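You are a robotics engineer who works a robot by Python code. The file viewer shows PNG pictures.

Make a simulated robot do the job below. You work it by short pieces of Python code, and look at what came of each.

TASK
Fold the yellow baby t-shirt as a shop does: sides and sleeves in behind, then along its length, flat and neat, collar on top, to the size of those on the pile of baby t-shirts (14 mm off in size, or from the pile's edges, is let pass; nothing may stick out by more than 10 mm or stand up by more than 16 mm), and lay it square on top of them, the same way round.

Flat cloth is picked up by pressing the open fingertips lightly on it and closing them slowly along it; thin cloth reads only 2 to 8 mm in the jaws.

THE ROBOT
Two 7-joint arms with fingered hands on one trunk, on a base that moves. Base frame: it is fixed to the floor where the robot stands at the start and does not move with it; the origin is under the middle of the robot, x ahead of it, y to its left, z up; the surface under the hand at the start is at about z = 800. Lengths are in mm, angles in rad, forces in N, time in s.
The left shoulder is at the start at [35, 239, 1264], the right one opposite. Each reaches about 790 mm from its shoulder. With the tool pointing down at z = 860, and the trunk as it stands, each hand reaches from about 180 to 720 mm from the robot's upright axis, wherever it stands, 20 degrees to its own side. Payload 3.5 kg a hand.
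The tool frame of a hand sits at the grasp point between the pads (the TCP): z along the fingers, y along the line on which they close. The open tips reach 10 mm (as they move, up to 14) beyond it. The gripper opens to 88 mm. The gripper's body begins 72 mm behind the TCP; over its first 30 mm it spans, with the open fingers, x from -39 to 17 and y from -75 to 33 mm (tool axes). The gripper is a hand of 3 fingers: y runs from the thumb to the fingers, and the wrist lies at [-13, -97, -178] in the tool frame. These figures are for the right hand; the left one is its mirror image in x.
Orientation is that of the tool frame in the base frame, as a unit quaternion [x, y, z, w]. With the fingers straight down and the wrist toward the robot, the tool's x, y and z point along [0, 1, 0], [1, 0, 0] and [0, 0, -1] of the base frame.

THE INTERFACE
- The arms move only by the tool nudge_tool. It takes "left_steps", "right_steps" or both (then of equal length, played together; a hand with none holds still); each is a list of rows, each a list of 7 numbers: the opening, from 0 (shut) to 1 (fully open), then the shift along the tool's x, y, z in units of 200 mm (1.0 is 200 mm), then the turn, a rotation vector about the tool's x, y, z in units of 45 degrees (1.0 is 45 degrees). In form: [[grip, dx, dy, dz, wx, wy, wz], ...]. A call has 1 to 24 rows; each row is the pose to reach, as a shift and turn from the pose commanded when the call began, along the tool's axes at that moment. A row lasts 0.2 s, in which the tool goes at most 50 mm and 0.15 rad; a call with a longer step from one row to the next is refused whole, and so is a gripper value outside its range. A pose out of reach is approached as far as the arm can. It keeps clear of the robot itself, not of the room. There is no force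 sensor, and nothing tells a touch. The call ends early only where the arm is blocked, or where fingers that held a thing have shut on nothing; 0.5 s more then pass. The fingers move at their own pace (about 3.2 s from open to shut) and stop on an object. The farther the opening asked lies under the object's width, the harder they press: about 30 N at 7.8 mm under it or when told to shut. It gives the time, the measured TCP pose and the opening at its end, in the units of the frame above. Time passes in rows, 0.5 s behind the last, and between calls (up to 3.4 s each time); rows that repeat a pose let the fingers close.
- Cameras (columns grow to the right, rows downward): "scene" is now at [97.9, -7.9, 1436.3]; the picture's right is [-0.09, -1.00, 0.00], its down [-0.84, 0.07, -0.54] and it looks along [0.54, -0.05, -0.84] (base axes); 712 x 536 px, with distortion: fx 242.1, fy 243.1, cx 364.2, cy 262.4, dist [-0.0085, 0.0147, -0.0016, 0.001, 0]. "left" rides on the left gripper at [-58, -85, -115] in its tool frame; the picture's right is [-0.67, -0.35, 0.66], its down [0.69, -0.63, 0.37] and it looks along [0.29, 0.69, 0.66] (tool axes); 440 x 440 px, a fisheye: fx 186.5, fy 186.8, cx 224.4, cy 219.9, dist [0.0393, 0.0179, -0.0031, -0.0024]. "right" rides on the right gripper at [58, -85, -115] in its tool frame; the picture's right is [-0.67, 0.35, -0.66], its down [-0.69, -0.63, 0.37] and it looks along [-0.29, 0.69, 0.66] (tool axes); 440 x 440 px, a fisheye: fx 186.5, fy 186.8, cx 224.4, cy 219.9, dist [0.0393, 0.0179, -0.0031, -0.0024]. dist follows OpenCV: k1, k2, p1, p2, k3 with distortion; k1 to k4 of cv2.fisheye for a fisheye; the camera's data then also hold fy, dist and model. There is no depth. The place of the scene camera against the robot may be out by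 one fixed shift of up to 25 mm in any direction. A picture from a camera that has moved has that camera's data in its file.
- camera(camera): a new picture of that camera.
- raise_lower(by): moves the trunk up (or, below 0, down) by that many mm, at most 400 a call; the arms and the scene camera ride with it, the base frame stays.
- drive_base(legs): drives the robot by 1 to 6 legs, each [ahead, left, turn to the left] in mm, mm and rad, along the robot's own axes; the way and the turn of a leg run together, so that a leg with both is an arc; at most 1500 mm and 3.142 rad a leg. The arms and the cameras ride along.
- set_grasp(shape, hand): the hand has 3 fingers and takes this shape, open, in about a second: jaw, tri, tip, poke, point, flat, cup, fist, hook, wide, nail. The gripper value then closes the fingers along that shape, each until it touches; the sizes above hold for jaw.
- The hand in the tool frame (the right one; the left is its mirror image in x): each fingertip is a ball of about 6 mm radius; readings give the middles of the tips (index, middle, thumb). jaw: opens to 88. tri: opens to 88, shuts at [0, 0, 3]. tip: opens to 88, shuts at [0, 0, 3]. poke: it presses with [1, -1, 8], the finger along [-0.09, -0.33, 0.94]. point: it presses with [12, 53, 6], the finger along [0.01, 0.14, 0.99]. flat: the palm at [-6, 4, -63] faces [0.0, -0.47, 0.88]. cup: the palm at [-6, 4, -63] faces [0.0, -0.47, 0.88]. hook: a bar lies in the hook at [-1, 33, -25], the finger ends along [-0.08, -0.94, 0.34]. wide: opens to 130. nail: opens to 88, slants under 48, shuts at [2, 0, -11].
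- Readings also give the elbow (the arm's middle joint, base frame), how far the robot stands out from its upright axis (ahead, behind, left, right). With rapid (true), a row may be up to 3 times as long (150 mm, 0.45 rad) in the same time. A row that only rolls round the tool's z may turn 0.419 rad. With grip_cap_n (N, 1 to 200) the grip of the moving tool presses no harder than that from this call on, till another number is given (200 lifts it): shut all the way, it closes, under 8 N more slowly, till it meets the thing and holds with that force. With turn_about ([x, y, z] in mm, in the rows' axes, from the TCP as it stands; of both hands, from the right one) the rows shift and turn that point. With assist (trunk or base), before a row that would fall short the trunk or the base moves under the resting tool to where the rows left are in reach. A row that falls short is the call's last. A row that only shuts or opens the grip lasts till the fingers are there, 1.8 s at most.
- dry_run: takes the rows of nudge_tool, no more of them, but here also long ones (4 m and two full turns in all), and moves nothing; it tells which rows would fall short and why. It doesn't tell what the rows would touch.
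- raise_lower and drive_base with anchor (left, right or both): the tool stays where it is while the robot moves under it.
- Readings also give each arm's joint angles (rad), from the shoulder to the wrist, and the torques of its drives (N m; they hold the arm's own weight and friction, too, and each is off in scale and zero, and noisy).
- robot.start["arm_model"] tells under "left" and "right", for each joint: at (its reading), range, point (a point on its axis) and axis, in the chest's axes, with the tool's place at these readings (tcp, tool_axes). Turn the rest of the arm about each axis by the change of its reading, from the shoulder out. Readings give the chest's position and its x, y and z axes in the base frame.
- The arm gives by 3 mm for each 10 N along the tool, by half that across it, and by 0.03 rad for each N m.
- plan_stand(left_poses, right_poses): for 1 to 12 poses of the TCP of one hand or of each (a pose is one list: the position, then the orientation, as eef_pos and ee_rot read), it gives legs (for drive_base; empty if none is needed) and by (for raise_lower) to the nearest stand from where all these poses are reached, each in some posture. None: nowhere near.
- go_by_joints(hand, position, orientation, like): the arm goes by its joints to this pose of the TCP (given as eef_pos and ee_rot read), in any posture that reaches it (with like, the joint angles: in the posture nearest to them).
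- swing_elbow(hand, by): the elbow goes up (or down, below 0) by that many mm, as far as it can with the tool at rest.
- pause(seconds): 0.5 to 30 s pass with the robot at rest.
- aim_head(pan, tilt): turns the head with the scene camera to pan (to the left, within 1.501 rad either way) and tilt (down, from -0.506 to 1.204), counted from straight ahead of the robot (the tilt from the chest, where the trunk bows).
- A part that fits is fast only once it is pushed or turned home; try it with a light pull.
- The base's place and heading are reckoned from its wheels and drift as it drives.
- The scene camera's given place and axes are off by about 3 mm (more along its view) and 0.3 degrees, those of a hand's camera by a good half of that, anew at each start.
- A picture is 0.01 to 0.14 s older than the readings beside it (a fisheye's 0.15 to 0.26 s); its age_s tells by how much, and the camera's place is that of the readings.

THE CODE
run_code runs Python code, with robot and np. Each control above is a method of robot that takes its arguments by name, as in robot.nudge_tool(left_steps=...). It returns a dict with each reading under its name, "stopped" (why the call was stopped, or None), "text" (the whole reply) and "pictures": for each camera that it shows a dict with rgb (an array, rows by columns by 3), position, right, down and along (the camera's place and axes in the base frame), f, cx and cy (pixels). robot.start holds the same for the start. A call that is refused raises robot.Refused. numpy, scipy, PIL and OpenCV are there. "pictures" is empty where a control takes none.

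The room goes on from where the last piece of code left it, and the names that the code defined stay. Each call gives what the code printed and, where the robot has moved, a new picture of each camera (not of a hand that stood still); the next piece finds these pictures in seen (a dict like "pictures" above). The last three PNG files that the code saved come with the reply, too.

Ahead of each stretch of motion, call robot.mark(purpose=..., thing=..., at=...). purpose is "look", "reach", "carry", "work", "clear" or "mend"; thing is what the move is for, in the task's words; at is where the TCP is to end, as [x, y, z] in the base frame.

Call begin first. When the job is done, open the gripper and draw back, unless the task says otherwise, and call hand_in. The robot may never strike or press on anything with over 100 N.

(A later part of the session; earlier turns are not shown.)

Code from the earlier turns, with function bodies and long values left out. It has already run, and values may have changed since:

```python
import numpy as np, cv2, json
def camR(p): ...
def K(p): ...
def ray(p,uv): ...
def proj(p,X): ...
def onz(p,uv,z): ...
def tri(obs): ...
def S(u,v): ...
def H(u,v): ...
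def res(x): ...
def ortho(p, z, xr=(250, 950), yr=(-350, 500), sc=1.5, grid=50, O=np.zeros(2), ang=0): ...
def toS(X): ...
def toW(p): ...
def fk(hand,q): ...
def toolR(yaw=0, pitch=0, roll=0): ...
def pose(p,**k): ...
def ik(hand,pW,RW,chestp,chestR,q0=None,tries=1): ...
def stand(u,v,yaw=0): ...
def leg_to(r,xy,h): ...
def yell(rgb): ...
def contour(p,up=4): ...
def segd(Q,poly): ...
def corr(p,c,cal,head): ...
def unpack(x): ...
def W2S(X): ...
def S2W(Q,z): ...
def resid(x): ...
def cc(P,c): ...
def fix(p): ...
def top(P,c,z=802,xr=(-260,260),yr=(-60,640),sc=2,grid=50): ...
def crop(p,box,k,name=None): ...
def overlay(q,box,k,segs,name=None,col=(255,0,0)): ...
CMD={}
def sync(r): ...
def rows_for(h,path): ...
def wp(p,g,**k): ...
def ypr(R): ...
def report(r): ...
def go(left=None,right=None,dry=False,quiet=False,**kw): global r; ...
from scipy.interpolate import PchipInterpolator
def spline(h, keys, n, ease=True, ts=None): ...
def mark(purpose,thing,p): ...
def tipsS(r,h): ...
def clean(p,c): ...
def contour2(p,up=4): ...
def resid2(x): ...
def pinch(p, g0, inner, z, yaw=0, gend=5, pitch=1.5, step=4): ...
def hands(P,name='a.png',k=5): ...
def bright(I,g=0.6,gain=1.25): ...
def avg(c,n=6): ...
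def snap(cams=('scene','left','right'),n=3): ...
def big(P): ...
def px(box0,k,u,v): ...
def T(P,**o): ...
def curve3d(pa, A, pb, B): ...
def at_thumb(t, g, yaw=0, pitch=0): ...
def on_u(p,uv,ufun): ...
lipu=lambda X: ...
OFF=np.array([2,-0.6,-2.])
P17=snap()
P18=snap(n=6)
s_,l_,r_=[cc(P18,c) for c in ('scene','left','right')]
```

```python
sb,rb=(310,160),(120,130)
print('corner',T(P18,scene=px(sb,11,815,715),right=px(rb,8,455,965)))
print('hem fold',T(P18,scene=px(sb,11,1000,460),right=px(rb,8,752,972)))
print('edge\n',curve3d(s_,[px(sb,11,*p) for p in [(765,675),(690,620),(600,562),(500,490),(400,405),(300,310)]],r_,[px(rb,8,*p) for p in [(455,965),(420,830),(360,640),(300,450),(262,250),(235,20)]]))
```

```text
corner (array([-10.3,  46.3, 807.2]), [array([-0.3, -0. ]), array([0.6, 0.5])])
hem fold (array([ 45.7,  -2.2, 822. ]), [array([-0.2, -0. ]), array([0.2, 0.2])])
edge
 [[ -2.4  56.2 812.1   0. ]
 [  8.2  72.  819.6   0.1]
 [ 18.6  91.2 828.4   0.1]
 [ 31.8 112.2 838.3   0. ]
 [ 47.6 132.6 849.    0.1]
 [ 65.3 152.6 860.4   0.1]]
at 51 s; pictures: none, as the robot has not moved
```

```python
def thumb_path(h,keys,n,ts=None,ease=False):
    p,R,g=CMD[h]; k0=np.r_[toS(p+R@np.array([0,-(g/2+6),2.]))-OFF,g,ypr(R)[:2]]
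    Kk=np.array([k0]+[list(k) for k in keys],float)
    if ts is None:
        d=np.r_[0,np.cumsum(np.linalg.norm(np.diff(Kk[:,:3],axis=0),axis=1)+2*np.linalg.norm(np.diff(Kk[:,4:],axis=0),axis=1)+1e-3)]; ts=d/d[-1]
    F=PchipInterpolator(ts,Kk); t=np.arange(1,n+1)/n
    return [at_thumb(k[:3]+OFF,k[3],yaw=k[4],pitch=k[5]) for k in F(t)]
Rr=thumb_path('right',[(-35,75,822,35,-22,45),(-6,91,814,35,-33,46),(23,72,814,35,-33,46),(17,62,817,35,-33,46)],15,ts=[0,.27,.47,.8,1])
d=robot.dry_run(right_steps=rows_for('right',Rr)); print(d['text'][:300])
if 'every row is in reach' in d['text']:
    mark("mend","far hem corner of the yellow baby t-shirt",[25,57,828])
    go(None,Rr)
    P19=snap(); top(P19,'scene',812,yr=(-80,420),sc=2.4).save('b.png')
    bright(crop(P19['right'],(100,160,280,330),7),.7,1.7).save('c.png')
```

```text
every row is in reach
right fingertips at the last pose, as now bent (base frame): [[706.0, -141.0, 850.0], [703.0, -155.0, 851.0], [672.0, -139.0, 817.0]]
["right joints allow a turn about the tool's z of: [0.349, -3.316]"]
t 54.9 stopped None chest z 1149.3
left S [115.8 240.4 926.8] cmd [118. 239. 925.] ypr [0.1 8.  0.1] open 0.0 q [0.96, 0.41, -0.53, 1.65, 0.83, -1.83, 1.36]
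    tips [[117.6, 237.9, 923.5], [115.7, 247.8, 922.9], [107.8, 242.0, 921.3]] tool [[-2.5, 1.3, 3.5], [7.4, -0.6, 3.9], [1.6, -8.7, 4.3]] tq [12.8, 3.24, 5.62, 4.36, -0.18, 0.14, -0.03]
right S [ 29.7  55.  835. ] cmd [ 31.5  53.3 833.3] ypr [-33.1  46.2   0.1] open 35.3 q [0.5, 0.06, -0.79, 1.57, -0.56, -1.88, 1.99]
    tips [[47.8, 49.4, 849.5], [41.5, 37.2, 850.3], [17.2, 63.5, 816.8]] tool [[5.2, 23.1, 3.1], [-8.5, 24.6, 3.6], [0.3, -23.6, 1.7]] tq [8.63, -2.65, 0.57, 4.0, -0.63, -0.28, 0.02]
at 55 s; pictures: scene, right, b.png, c.png
```

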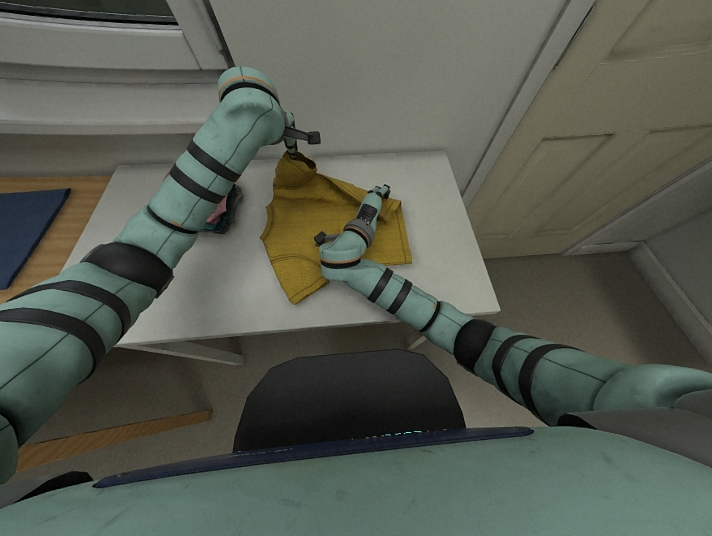

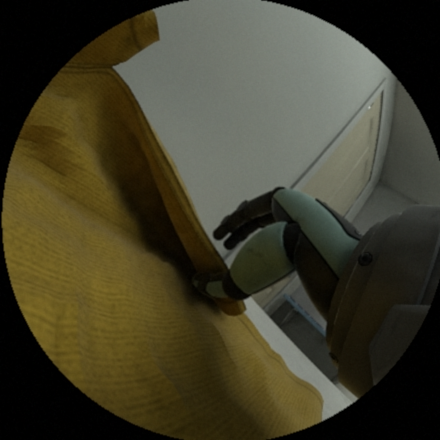

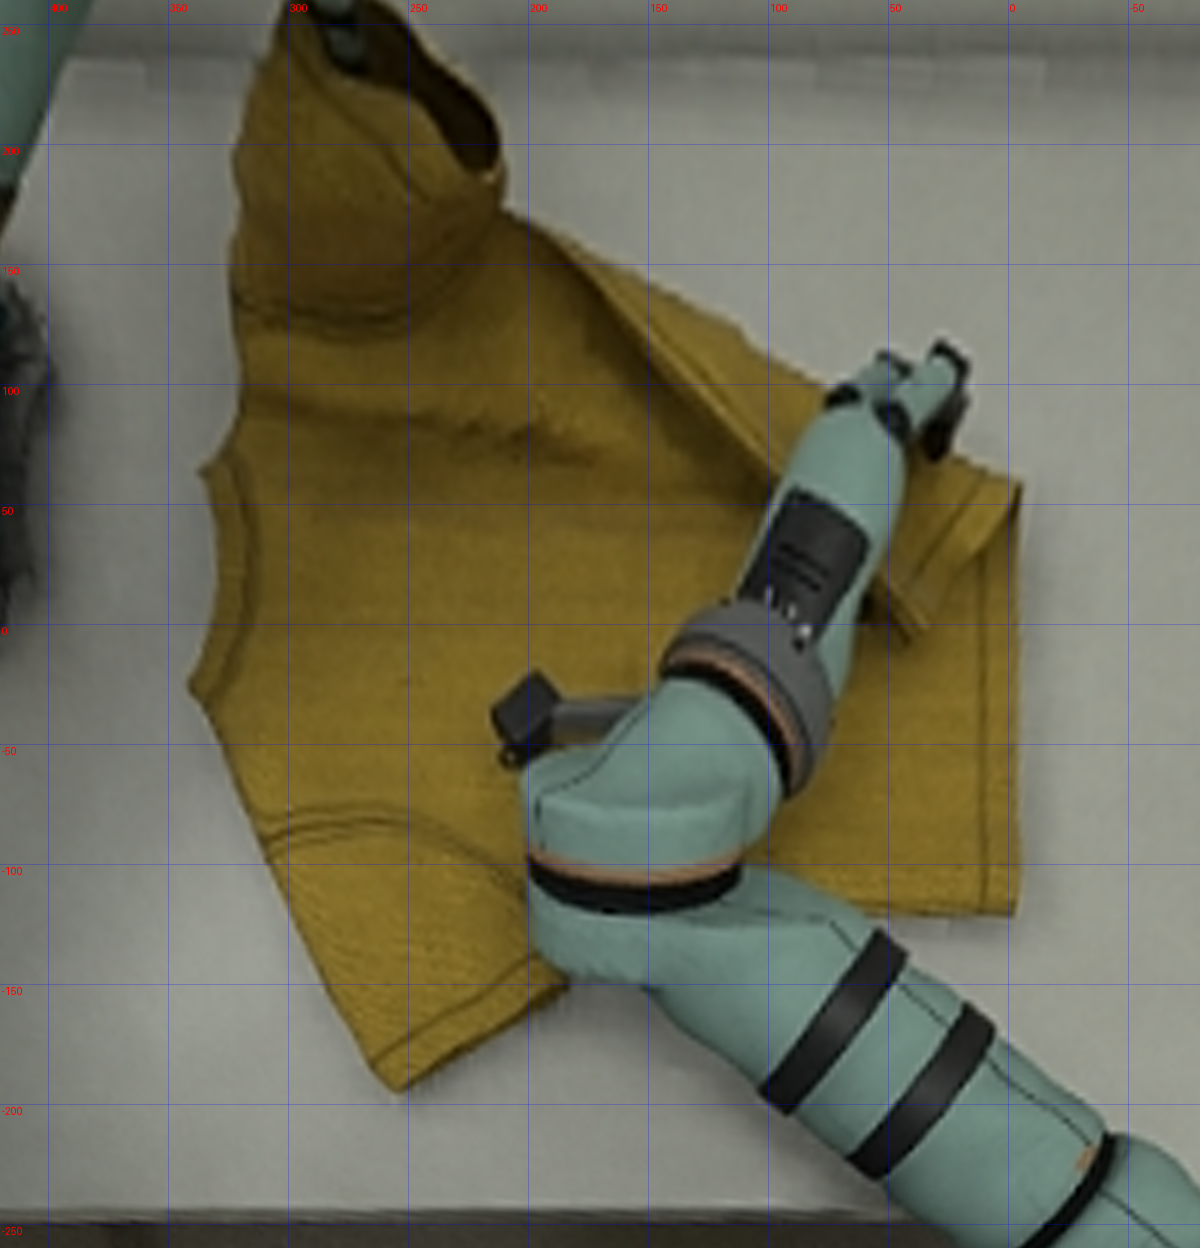

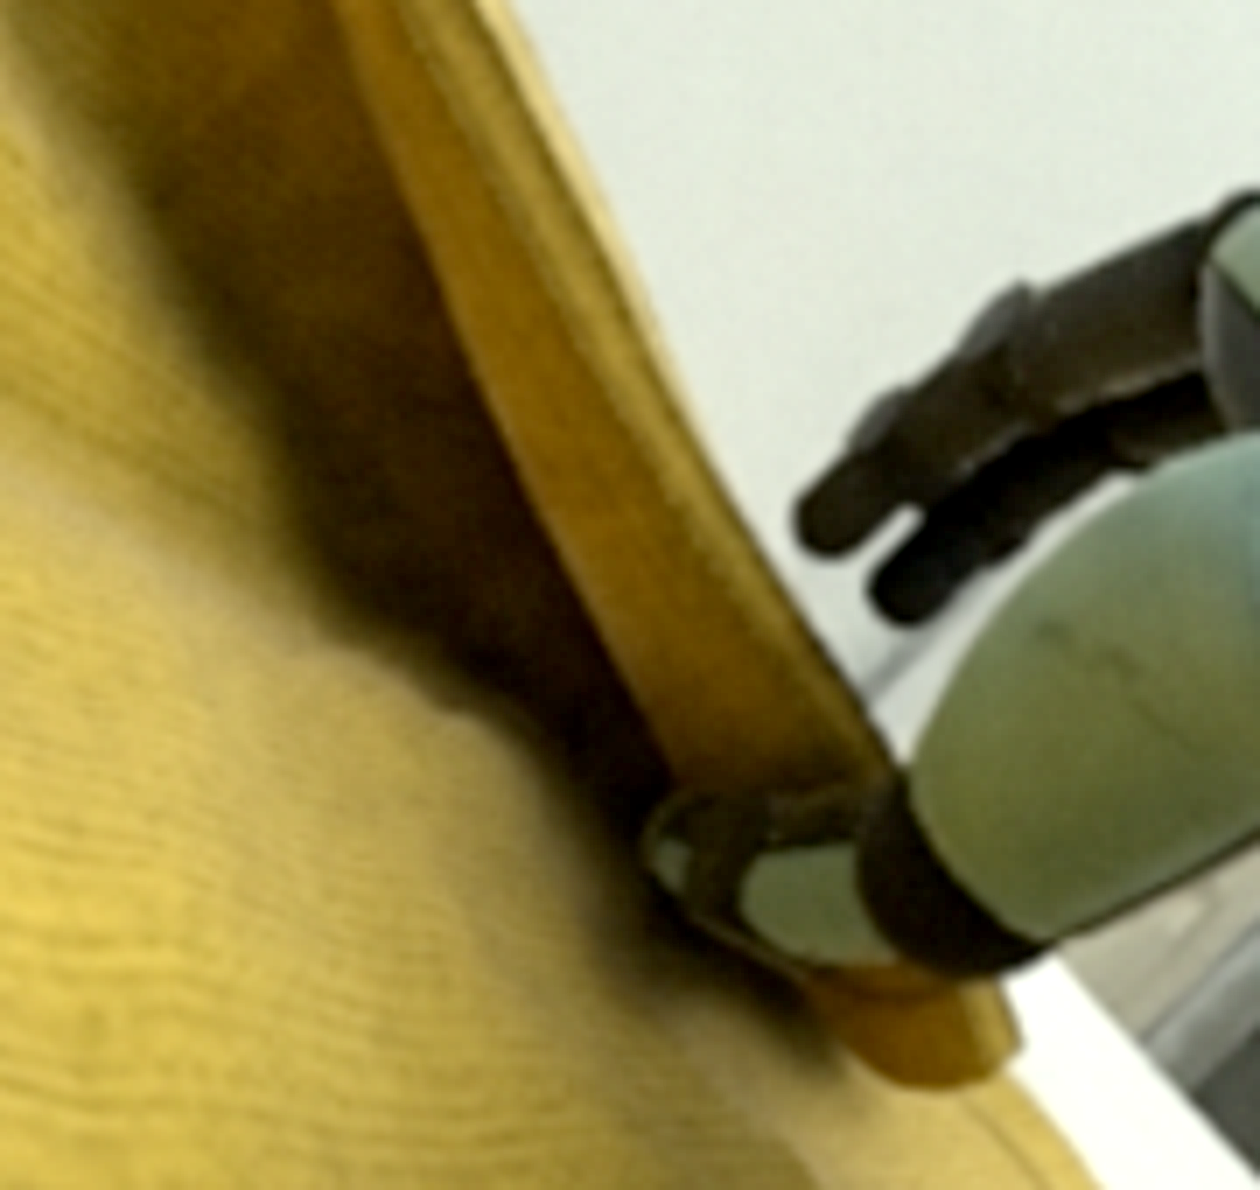

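```python
Rr=[wp([31.5,53.3,833.5],g,yaw=-33,pitch=46) for g in (29,23,17,12)]+[wp([31.5,53.3,833.5],0,yaw=-33,pitch=46)]*3
go(None,Rr,grip_cap_n=12)
L=spline('left',[(128,238,901,0,0,8)],9)
Rr=spline('right',[(50,43,850,0,-22,36),(78,29,852,0,-8,22),(99,22,842,0,0,12)],9)
go(L,Rr)
P20=snap(); big(P20); top(P20,'scene',812,yr=(-80,420),sc=2.4).save('b.png')
```

```text
["right joints allow a turn about the tool's z of: [0.349, -3.316]"]
t 59.4 stopped None chest z 1149.3
left S [115.9 240.5 926.8] cmd [118. 239. 925.] ypr [0.1 8.  0.1] open 0.0 q [0.96, 0.41, -0.53, 1.65, 0.83, -1.83, 1.36]
    tips [[117.7, 238.0, 923.5], [115.8, 247.9, 922.9], [107.9, 242.1, 921.3]] tool [[-2.5, 1.3, 3.5], [7.4, -0.6, 3.9], [1.6, -8.7, 4.3]] tq [12.8, 3.49, 5.64, 4.28, -0.18, 0.13, -0.02]
right S [ 29.7  54.7 835.4] cmd [ 31.5  53.3 833.5] ypr [-33.1  46.2   0.1] open 2.0 q [0.49, 0.06, -0.79, 1.57, -0.56, -1.88, 1.99]
    tips [[39.1, 55.1, 839.5], [27.3, 45.5, 834.2], [27.0, 57.6, 830.3]] tool [[5.5, 8.3, 2.7], [-9.0, 1.2, 3.0], [1.0, -6.3, 0.8]] tq [8.37, -2.38, 0.71, 4.21, -0.54, -0.23, 0.0]
["left joints allow a turn about the tool's z of: [2.094, -1.745]", "right joints allow a turn about the tool's z of: [1.396, -2.618]"]
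t 61.8 stopped None chest z 1148.9
left S [125.9 238.9 902.3] cmd [128. 238. 901.] ypr [0.1 8.1 0.1] open 0.0 q [0.95, 0.4, -0.56, 1.58, 0.76, -1.72, 1.32]
    tips [[127.7, 236.4, 899.0], [125.9, 246.3, 898.4], [117.9, 240.5, 896.8]] tool [[-2.5, 1.3, 3.5], [7.4, -0.6, 3.9], [1.6, -8.7, 4.3]] tq [12.71, 3.22, 5.58, 4.49, -0.16, 0.15, -0.01]
right S [ 98.   23.3 844.4] cmd [ 99.  22. 842.] ypr [-0.  12.1 -0. ] open 1.3 q [0.71, 0.41, -0.53, 1.7, 0.53, -1.54, 1.22]
    tips [[105.6, 28.9, 843.9], [99.3, 15.3, 841.2], [92.4, 25.7, 841.7]] tool [[5.6, 7.4, 2.1], [-8.0, 0.6, 3.4], [2.4, -6.0, 1.5]] tq [12.23, 2.27, 3.19, 3.23, -0.31, 0.02, -0.03]
at 62 s; pictures: scene, right, left, a.png, b.png
```

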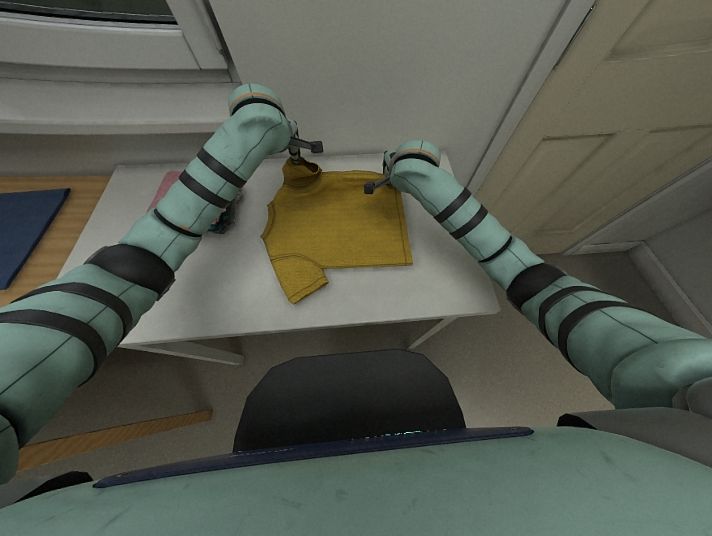

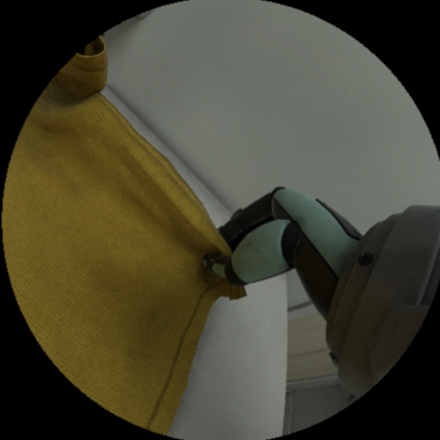

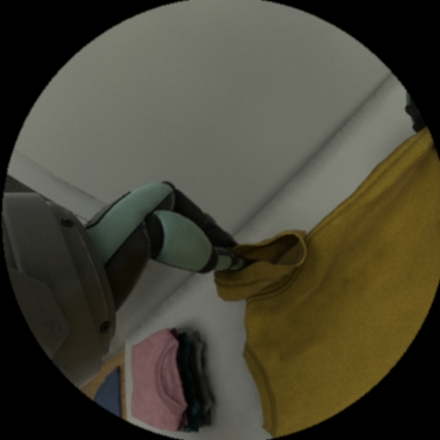

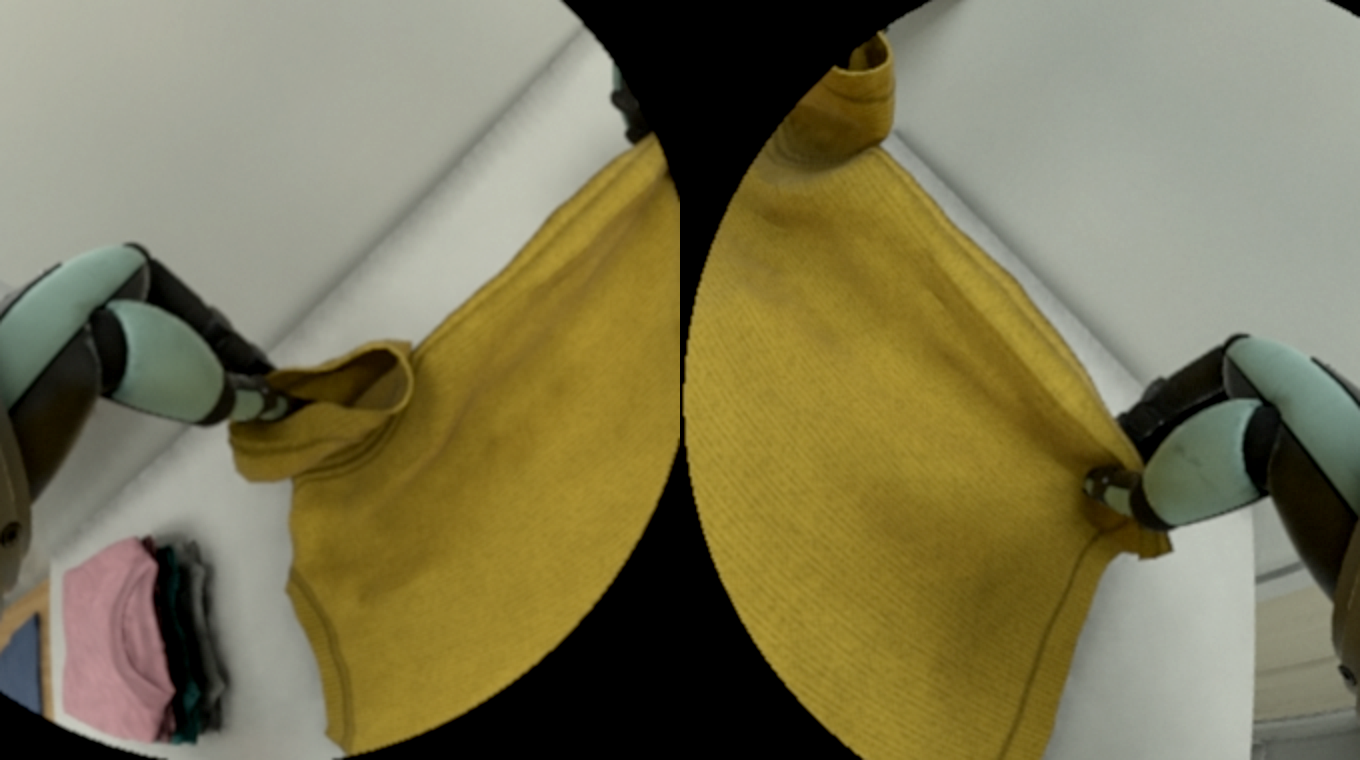

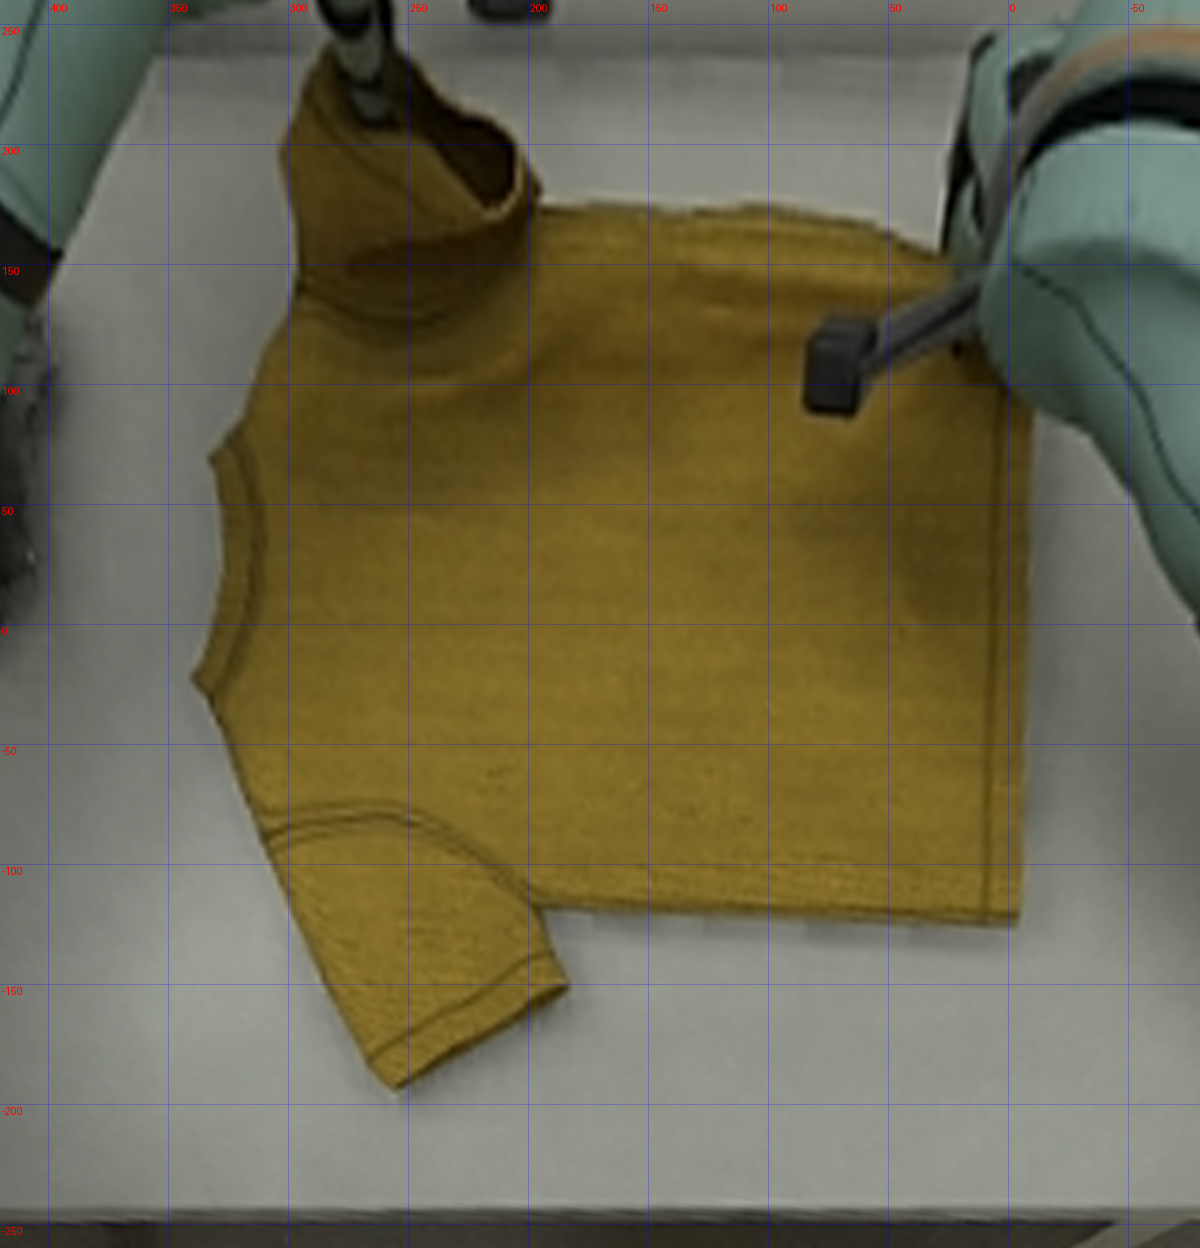

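```python
mark("work","fold the far side and sleeve of the yellow baby t-shirt in",[-6,236,824])
L=spline('left',[(92,238,906,0,0,18),(42,237,888,0,0,32),(10,236,858,0,0,43),(0,236,838,0,0,47)],12,ts=[0,.25,.55,.82,1])
Rr=spline('right',[(88,22,847,0,0,20),(74,22,844,0,0,32),(63,22,836,0,0,42),(58,22,829,0,0,46)],12,ts=[0,.25,.55,.82,1])
go(L,Rr)
P21=snap(); big(P21); top(P21,'scene',812,yr=(-80,420),sc=2.4).save('b.png')
```

```text
["left joints allow a turn about the tool's z of: [2.618, -1.047]", "right joints allow a turn about the tool's z of: [0.873, -2.443]"]
t 64.6 stopped None chest z 1148.9
left S [ -2.6 236.7 840.1] cmd [  0. 236. 838.] ypr [ 0.2 47.  -0.1] open 0.0 q [0.46, 0.55, -1.0, 1.98, -0.47, -1.43, 1.86]
    tips [[0.8, 234.2, 838.7], [-2.4, 244.2, 837.1], [-5.4, 238.3, 830.8]] tool [[-2.5, 1.3, 3.5], [7.5, -2.0, 2.2], [1.6, -8.7, 4.3]] tq [6.92, 2.9, 4.96, 4.98, -0.41, -0.06, 0.01]
right S [ 56.2  22.7 831.1] cmd [ 58.  22. 829.] ypr [ 0.1 46.  -0.2] open 1.3 q [0.4, 0.47, -0.73, 1.82, -0.53, -1.06, 1.62]
    tips [[62.9, 28.3, 835.0], [59.1, 14.7, 829.2], [53.1, 25.1, 825.7]] tool [[5.6, 7.4, 2.1], [-8.0, 0.6, 3.4], [2.4, -6.0, 1.5]] tq [7.73, 2.34, 2.6, 4.17, -0.41, -0.04, 0.07]
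at 65 s; pictures: scene, right, left, a.png, b.png
```

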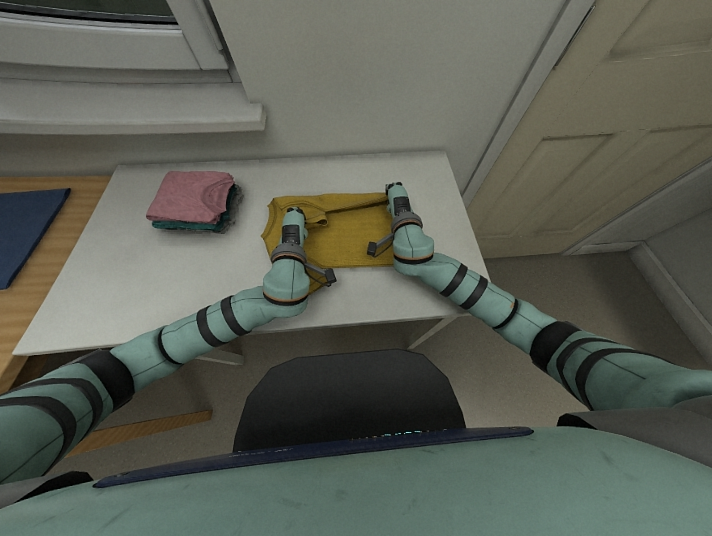

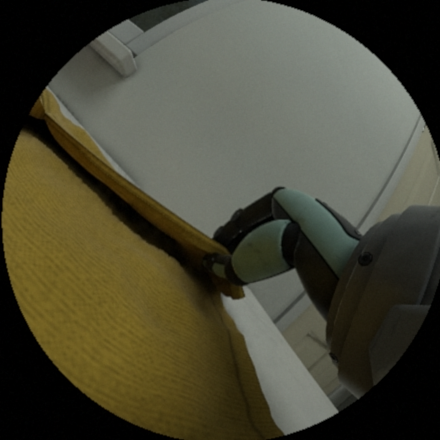

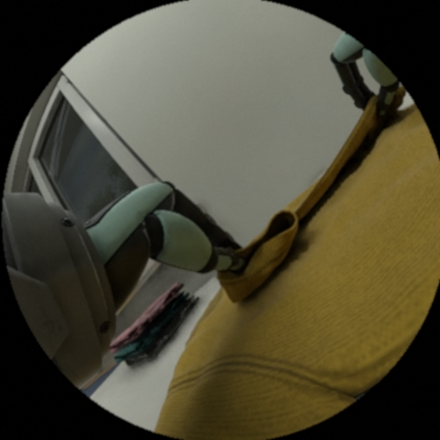

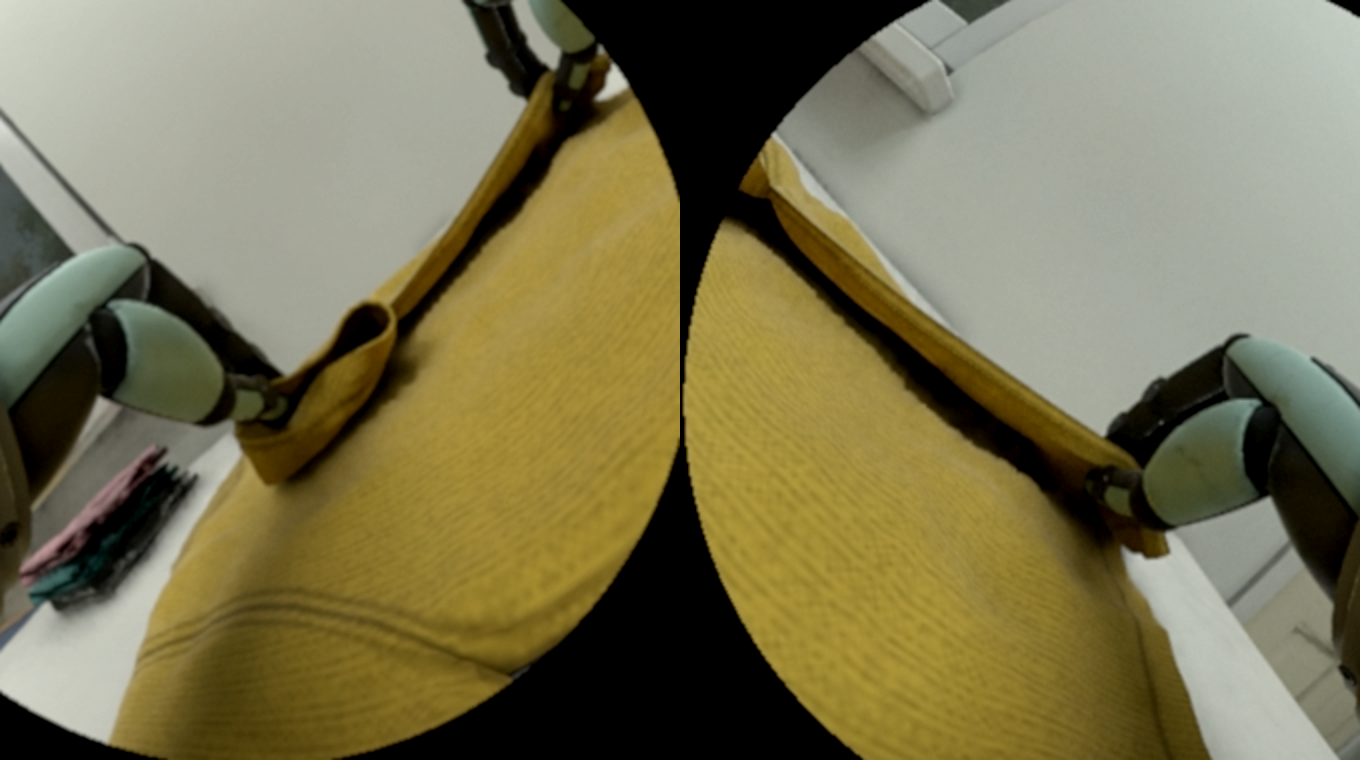

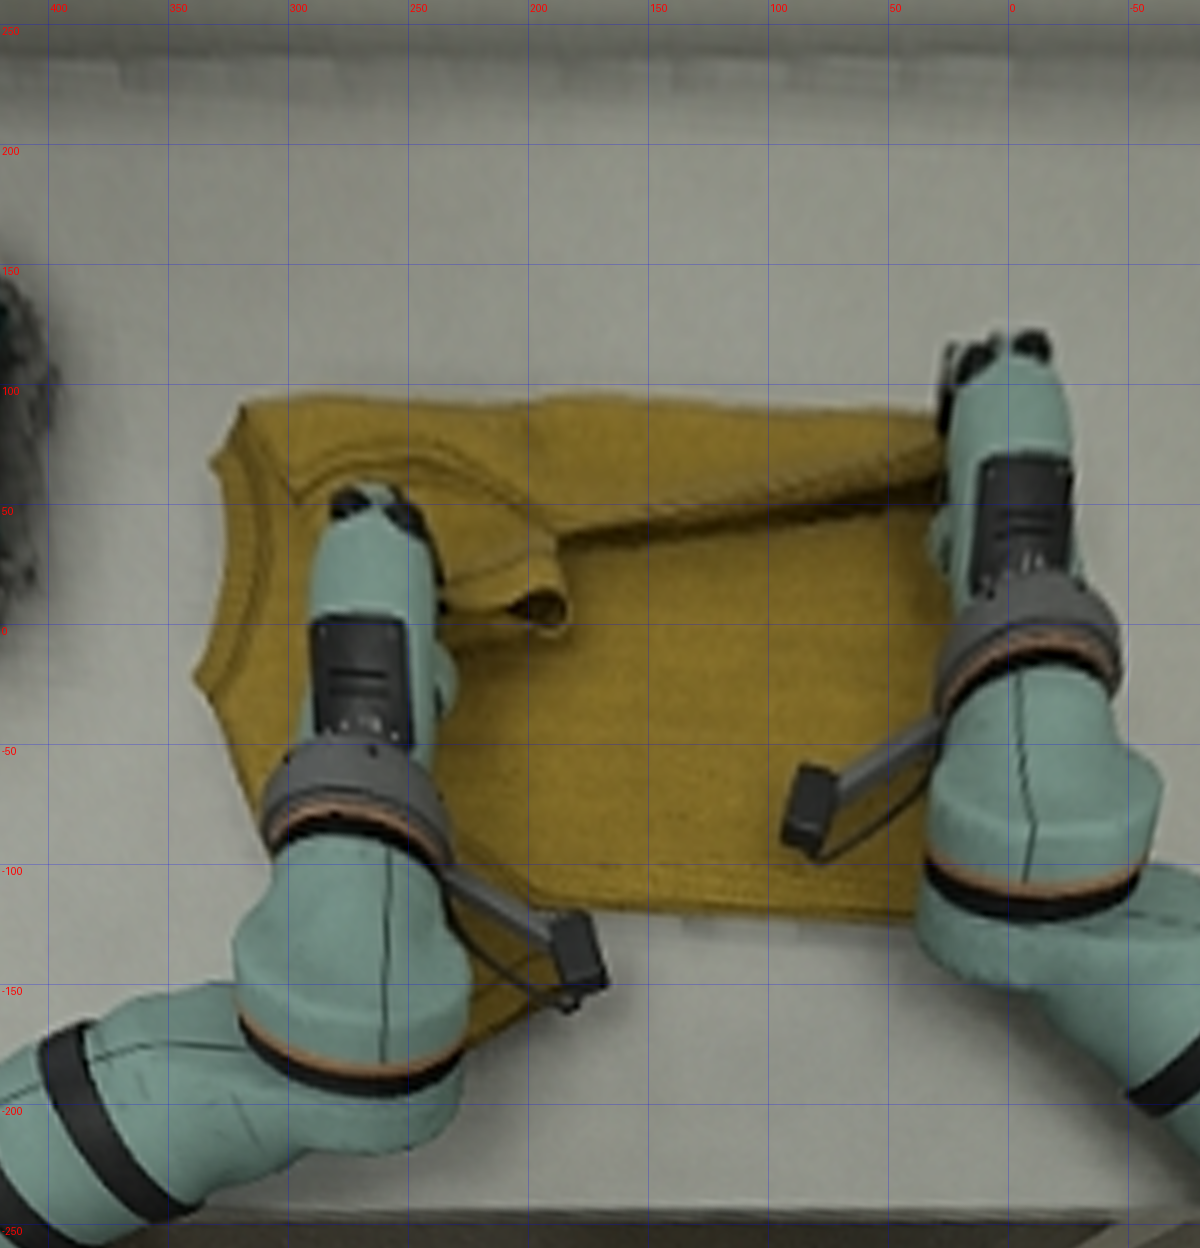

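```python
mark("clear","far side of the yellow baby t-shirt",[-60,236,890])
def th(t,g,yaw=0,pitch=0): return at_thumb(np.array(t,float)+OFF,g,yaw=yaw,pitch=pitch)
L=[wp([-2,236,832],0,pitch=47),wp([-3,236,828],0,pitch=47)]+[th([-7,237,823],g,pitch=47) for g in (14,14,18,18)]+[th(t,18,pitch=p) for t,p in [((-11,237,828),47),((-17,237,835),47),((-24,237,843),47),((-32,237,853),44),((-43,237,864),38),((-58,237,874),31),((-75,238,880),25)]]
Rr=[wp([56,22,825],0,pitch=46),wp([55,22,822],0,pitch=46)]+[th([50,23,818],g,pitch=46) for g in (14,14,18,18)]+[th(t,18,pitch=p) for t,p in [((44,23,819),46),((36,23,822),46),((26,23,827),46),((14,22,836),44),((0,20,848),38),((-18,18,860),31),((-38,16,868),25)]]
go(L,Rr)
P22=snap(); big(P22); top(P22,'scene',812,yr=(-80,420),sc=2.4).save('b.png')
```

```text
["left joints allow a turn about the tool's z of: [6.283, -0.698]", "right joints allow a turn about the tool's z of: [0.698, -6.283]"]
t 67.8 stopped None chest z 1148.9
left S [-62.4 237.9 887.5] cmd [-60.3 237.4 886.2] ypr [-0.1 25.1 -0.1] open 16.8 q [0.39, 0.41, -0.76, 2.34, 0.19, -1.87, 1.48]
    tips [[-47.6, 232.3, 891.4], [-47.5, 247.1, 889.8], [-75.3, 238.2, 877.5]] tool [[-5.6, 15.1, 2.8], [9.2, 14.5, 4.2], [0.3, -15.9, 3.6]] tq [6.21, 0.79, 3.38, 4.59, -0.37, 0.09, 0.01]
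right S [-24.9  16.8 876.1] cmd [-23.3  15.4 874.2] ypr [ 0.2 24.9 -0.1] open 17.8 q [0.33, 0.42, -0.56, 2.26, 0.21, -1.62, 1.26]
    tips [[-9.9, 22.0, 879.3], [-10.1, 6.5, 879.0], [-37.5, 16.7, 868.6]] tool [[5.2, 14.9, 3.4], [-10.3, 14.6, 3.6], [0.0, -14.6, 1.5]] tq [6.96, 1.16, 1.63, 3.44, -0.42, 0.03, 0.07]
at 68 s; pictures: scene, right, left, a.png, b.png
```

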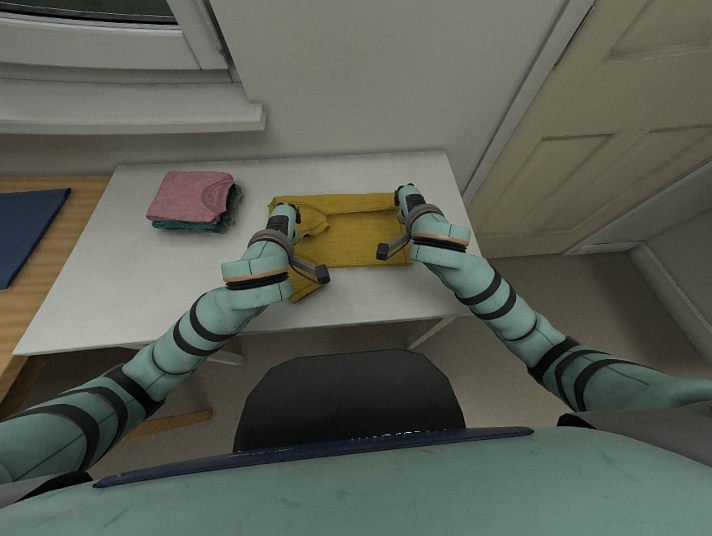

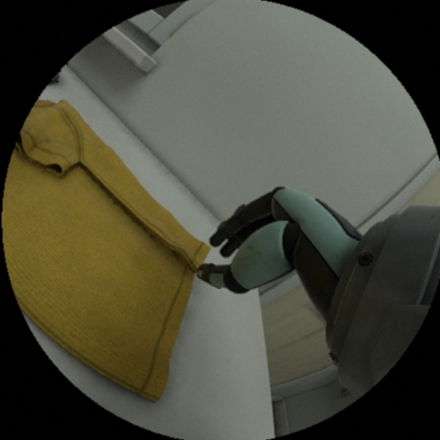

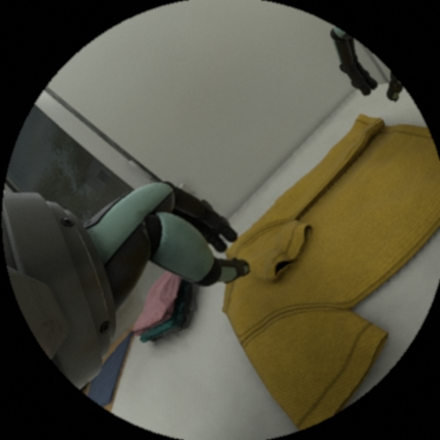

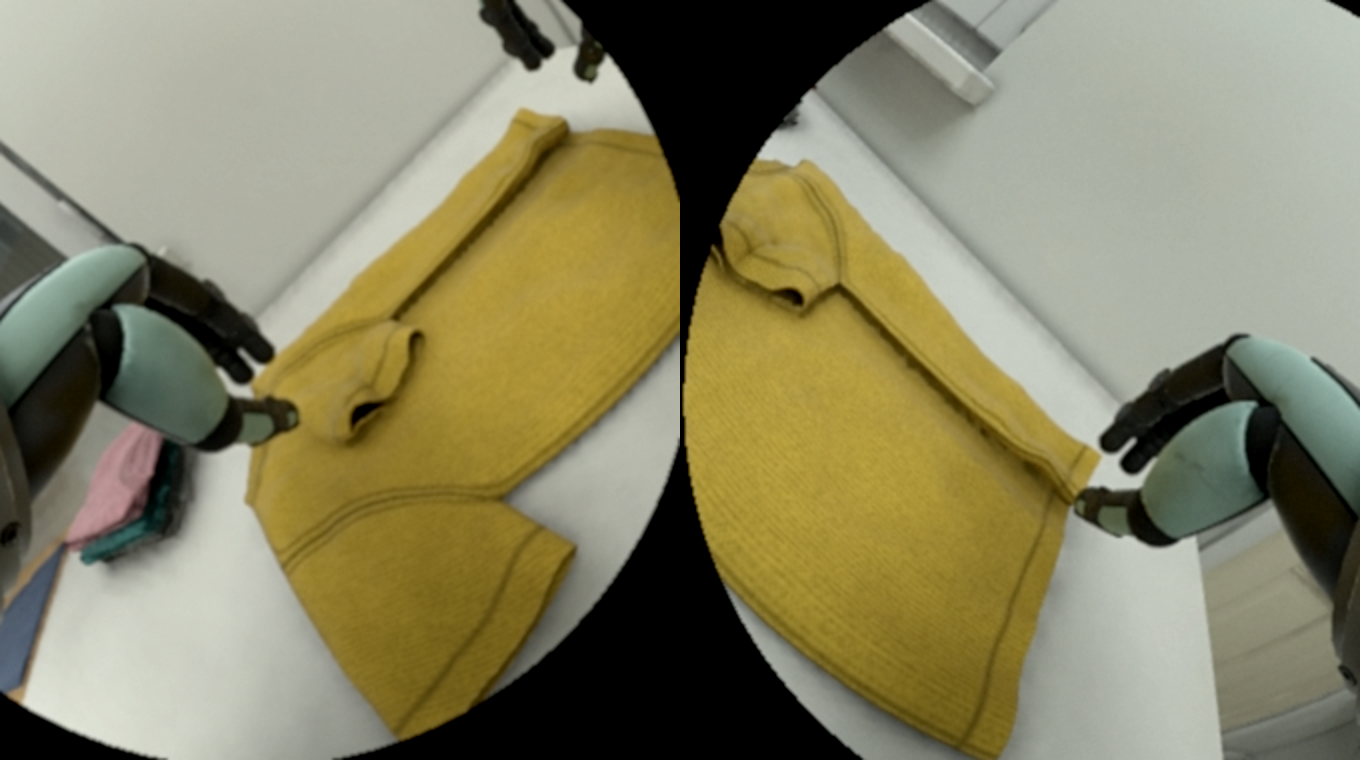

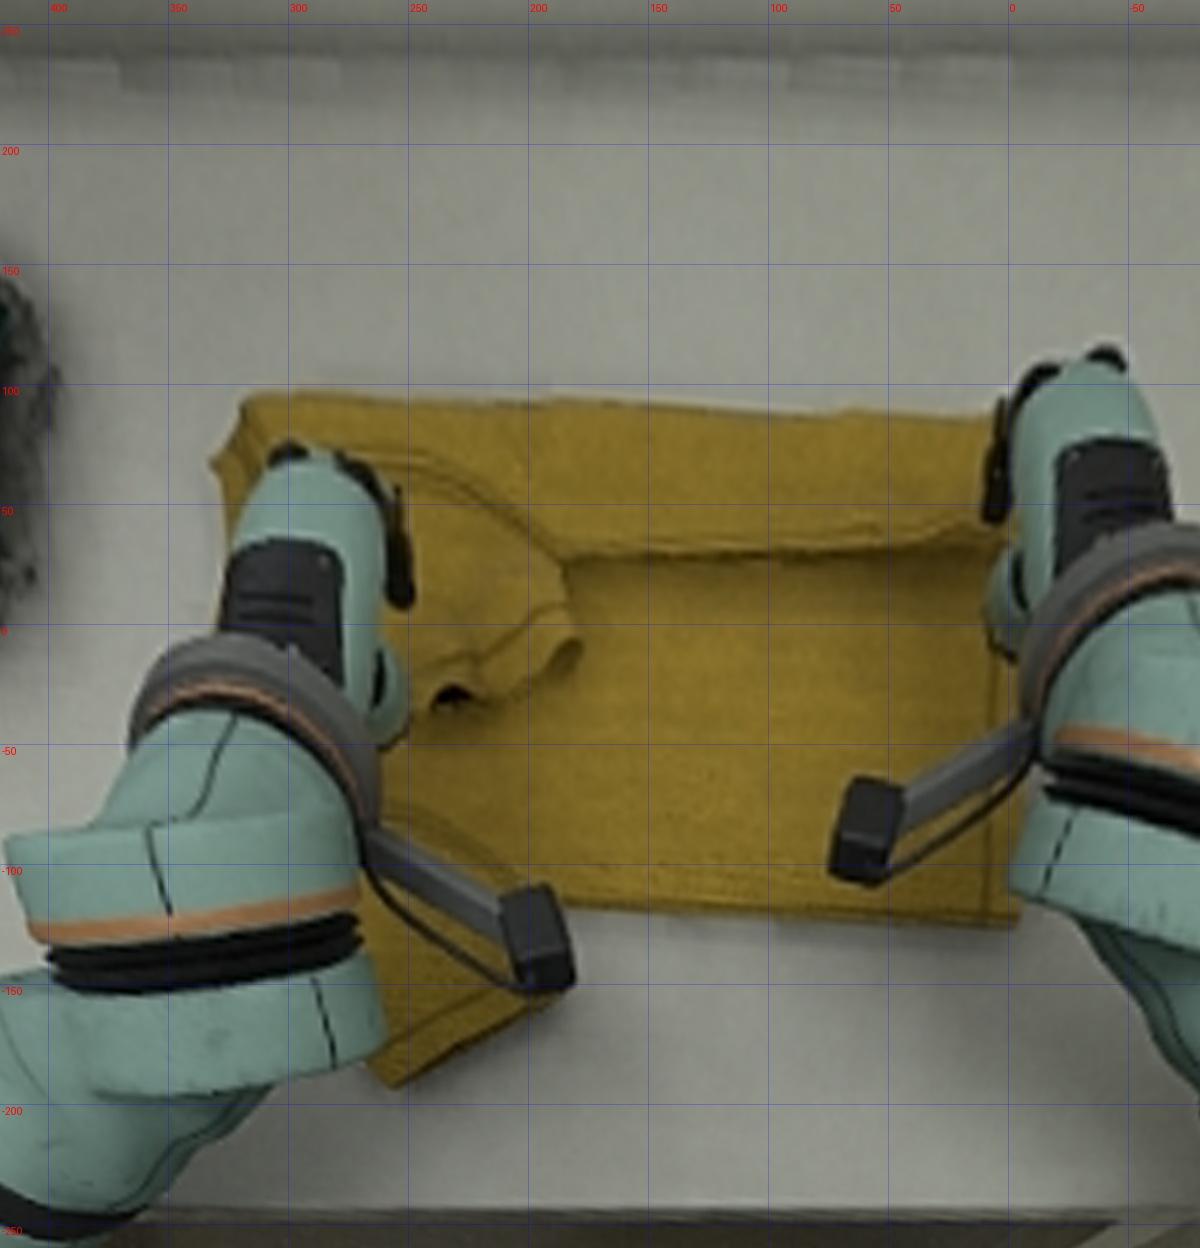

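```python
P22=snap(n=6)
a=top(P22,'left',808,xr=(-230,110),yr=(-40,360),sc=3,grid=20); bright(a,.8,1.5).save('a.png')
for yl,pl in [(0,45),(0,38),(-12,45)]:
    L=thumb_path('left',[(-160,232,860,22,yl/2,pl-8),(-205,226,830,24,yl,pl),(-200,226,809,24,yl,pl)],12)
    print(yl,pl,robot.dry_run(left_steps=rows_for('left',L))['text'].split('\n')[0][:400])
for yr_,pr in [(0,42),(15,42)]:
    Rr=thumb_path('right',[(-100,50,850,28,yr_/2,pr-8),(-140,100,825,30,yr_,pr),(-135,100,809,30,yr_,pr)],12)
    print(yr_,pr,robot.dry_run(right_steps=rows_for('right',Rr))['text'].split('\n')[0][:400])
```

```text
0 45 every row is in reach
0 38 every row is in reach
-12 45 every row is in reach
0 42 every row is in reach
15 42 every row is in reach
at 68 s; pictures: scene, a.png
```

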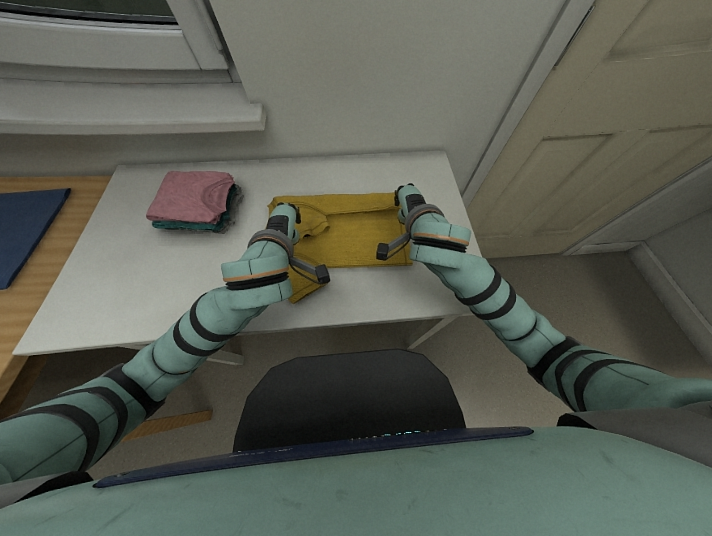

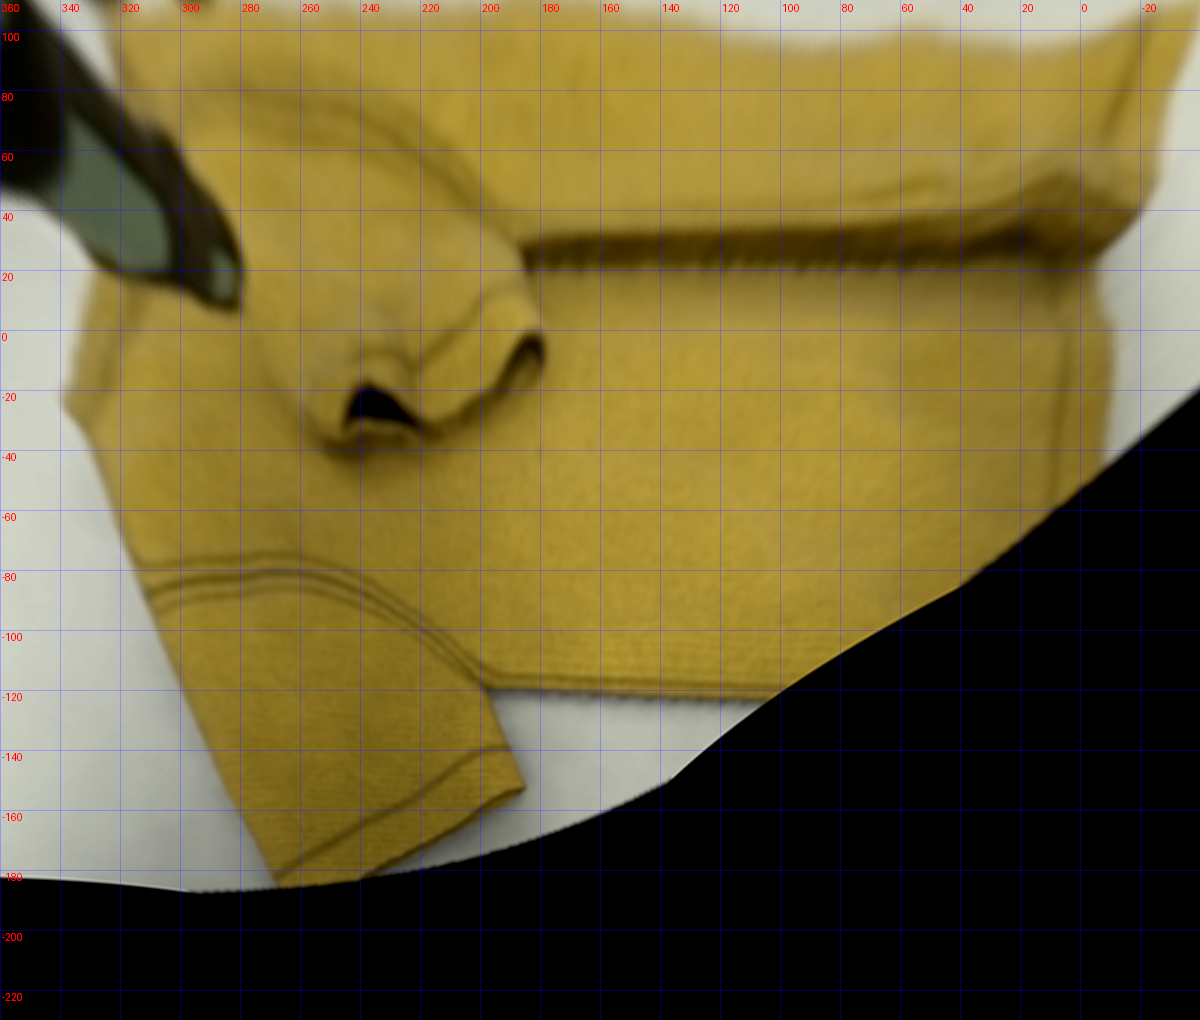

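```python
mark("reach","near sleeve and side of the yellow baby t-shirt",[-160,236,822])
L=thumb_path('left',[(-165,234,856,24,0,36),(-203,231,828,26,0,42),(-204,230,815,26,0,42)],12,ts=[0,.45,.8,1])
Rr=thumb_path('right',[(-105,45,850,30,0,36),(-142,68,828,34,0,42),(-143,70,817,34,0,42)],12,ts=[0,.45,.8,1])
go(L,Rr)
P23=snap(); top(P23,'scene',806,yr=(-80,420),sc=2.4).save('b.png')
bright(crop(P23['left'],(170,170,350,330),7),.7,1.7).save('c.png')
```

```text
["left joints allow a turn about the tool's z of: [1.047, -0.698]", "right joints allow a turn about the tool's z of: [0.698, -4.014]"]
t 70.5 stopped None chest z 1148.6
left S [-191.3  229.8  828.6] cmd [-189.2  229.4  827.2] ypr [ 0.1 42.  -0. ] open 23.8 q [0.13, 0.56, -1.31, 2.3, -0.69, -1.75, 1.9]
    tips [[-175.3, 223.9, 839.2], [-174.4, 238.6, 838.5], [-203.7, 230.1, 813.4]] tool [[-5.9, 19.0, 2.8], [8.8, 19.2, 4.0], [0.3, -19.4, 3.0]] tq [1.92, 1.15, 2.5, 5.98, -0.37, -0.19, -0.04]
right S [-127.1   70.5  833.8] cmd [-125.2   69.4  831.9] ypr [-0.3 42.   0.1] open 33.0 q [0.08, 0.44, -1.02, 2.23, -0.68, -1.43, 1.64]
    tips [[-107.5, 75.1, 846.3], [-109.4, 60.1, 845.4], [-143.4, 70.3, 816.7]] tool [[4.7, 22.9, 3.8], [-10.3, 21.0, 3.2], [-0.3, -23.5, 1.8]] tq [2.35, -0.1, 0.75, 4.66, -0.44, -0.15, -0.02]
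at 70 s; pictures: scene, right, left, b.png, c.png
```

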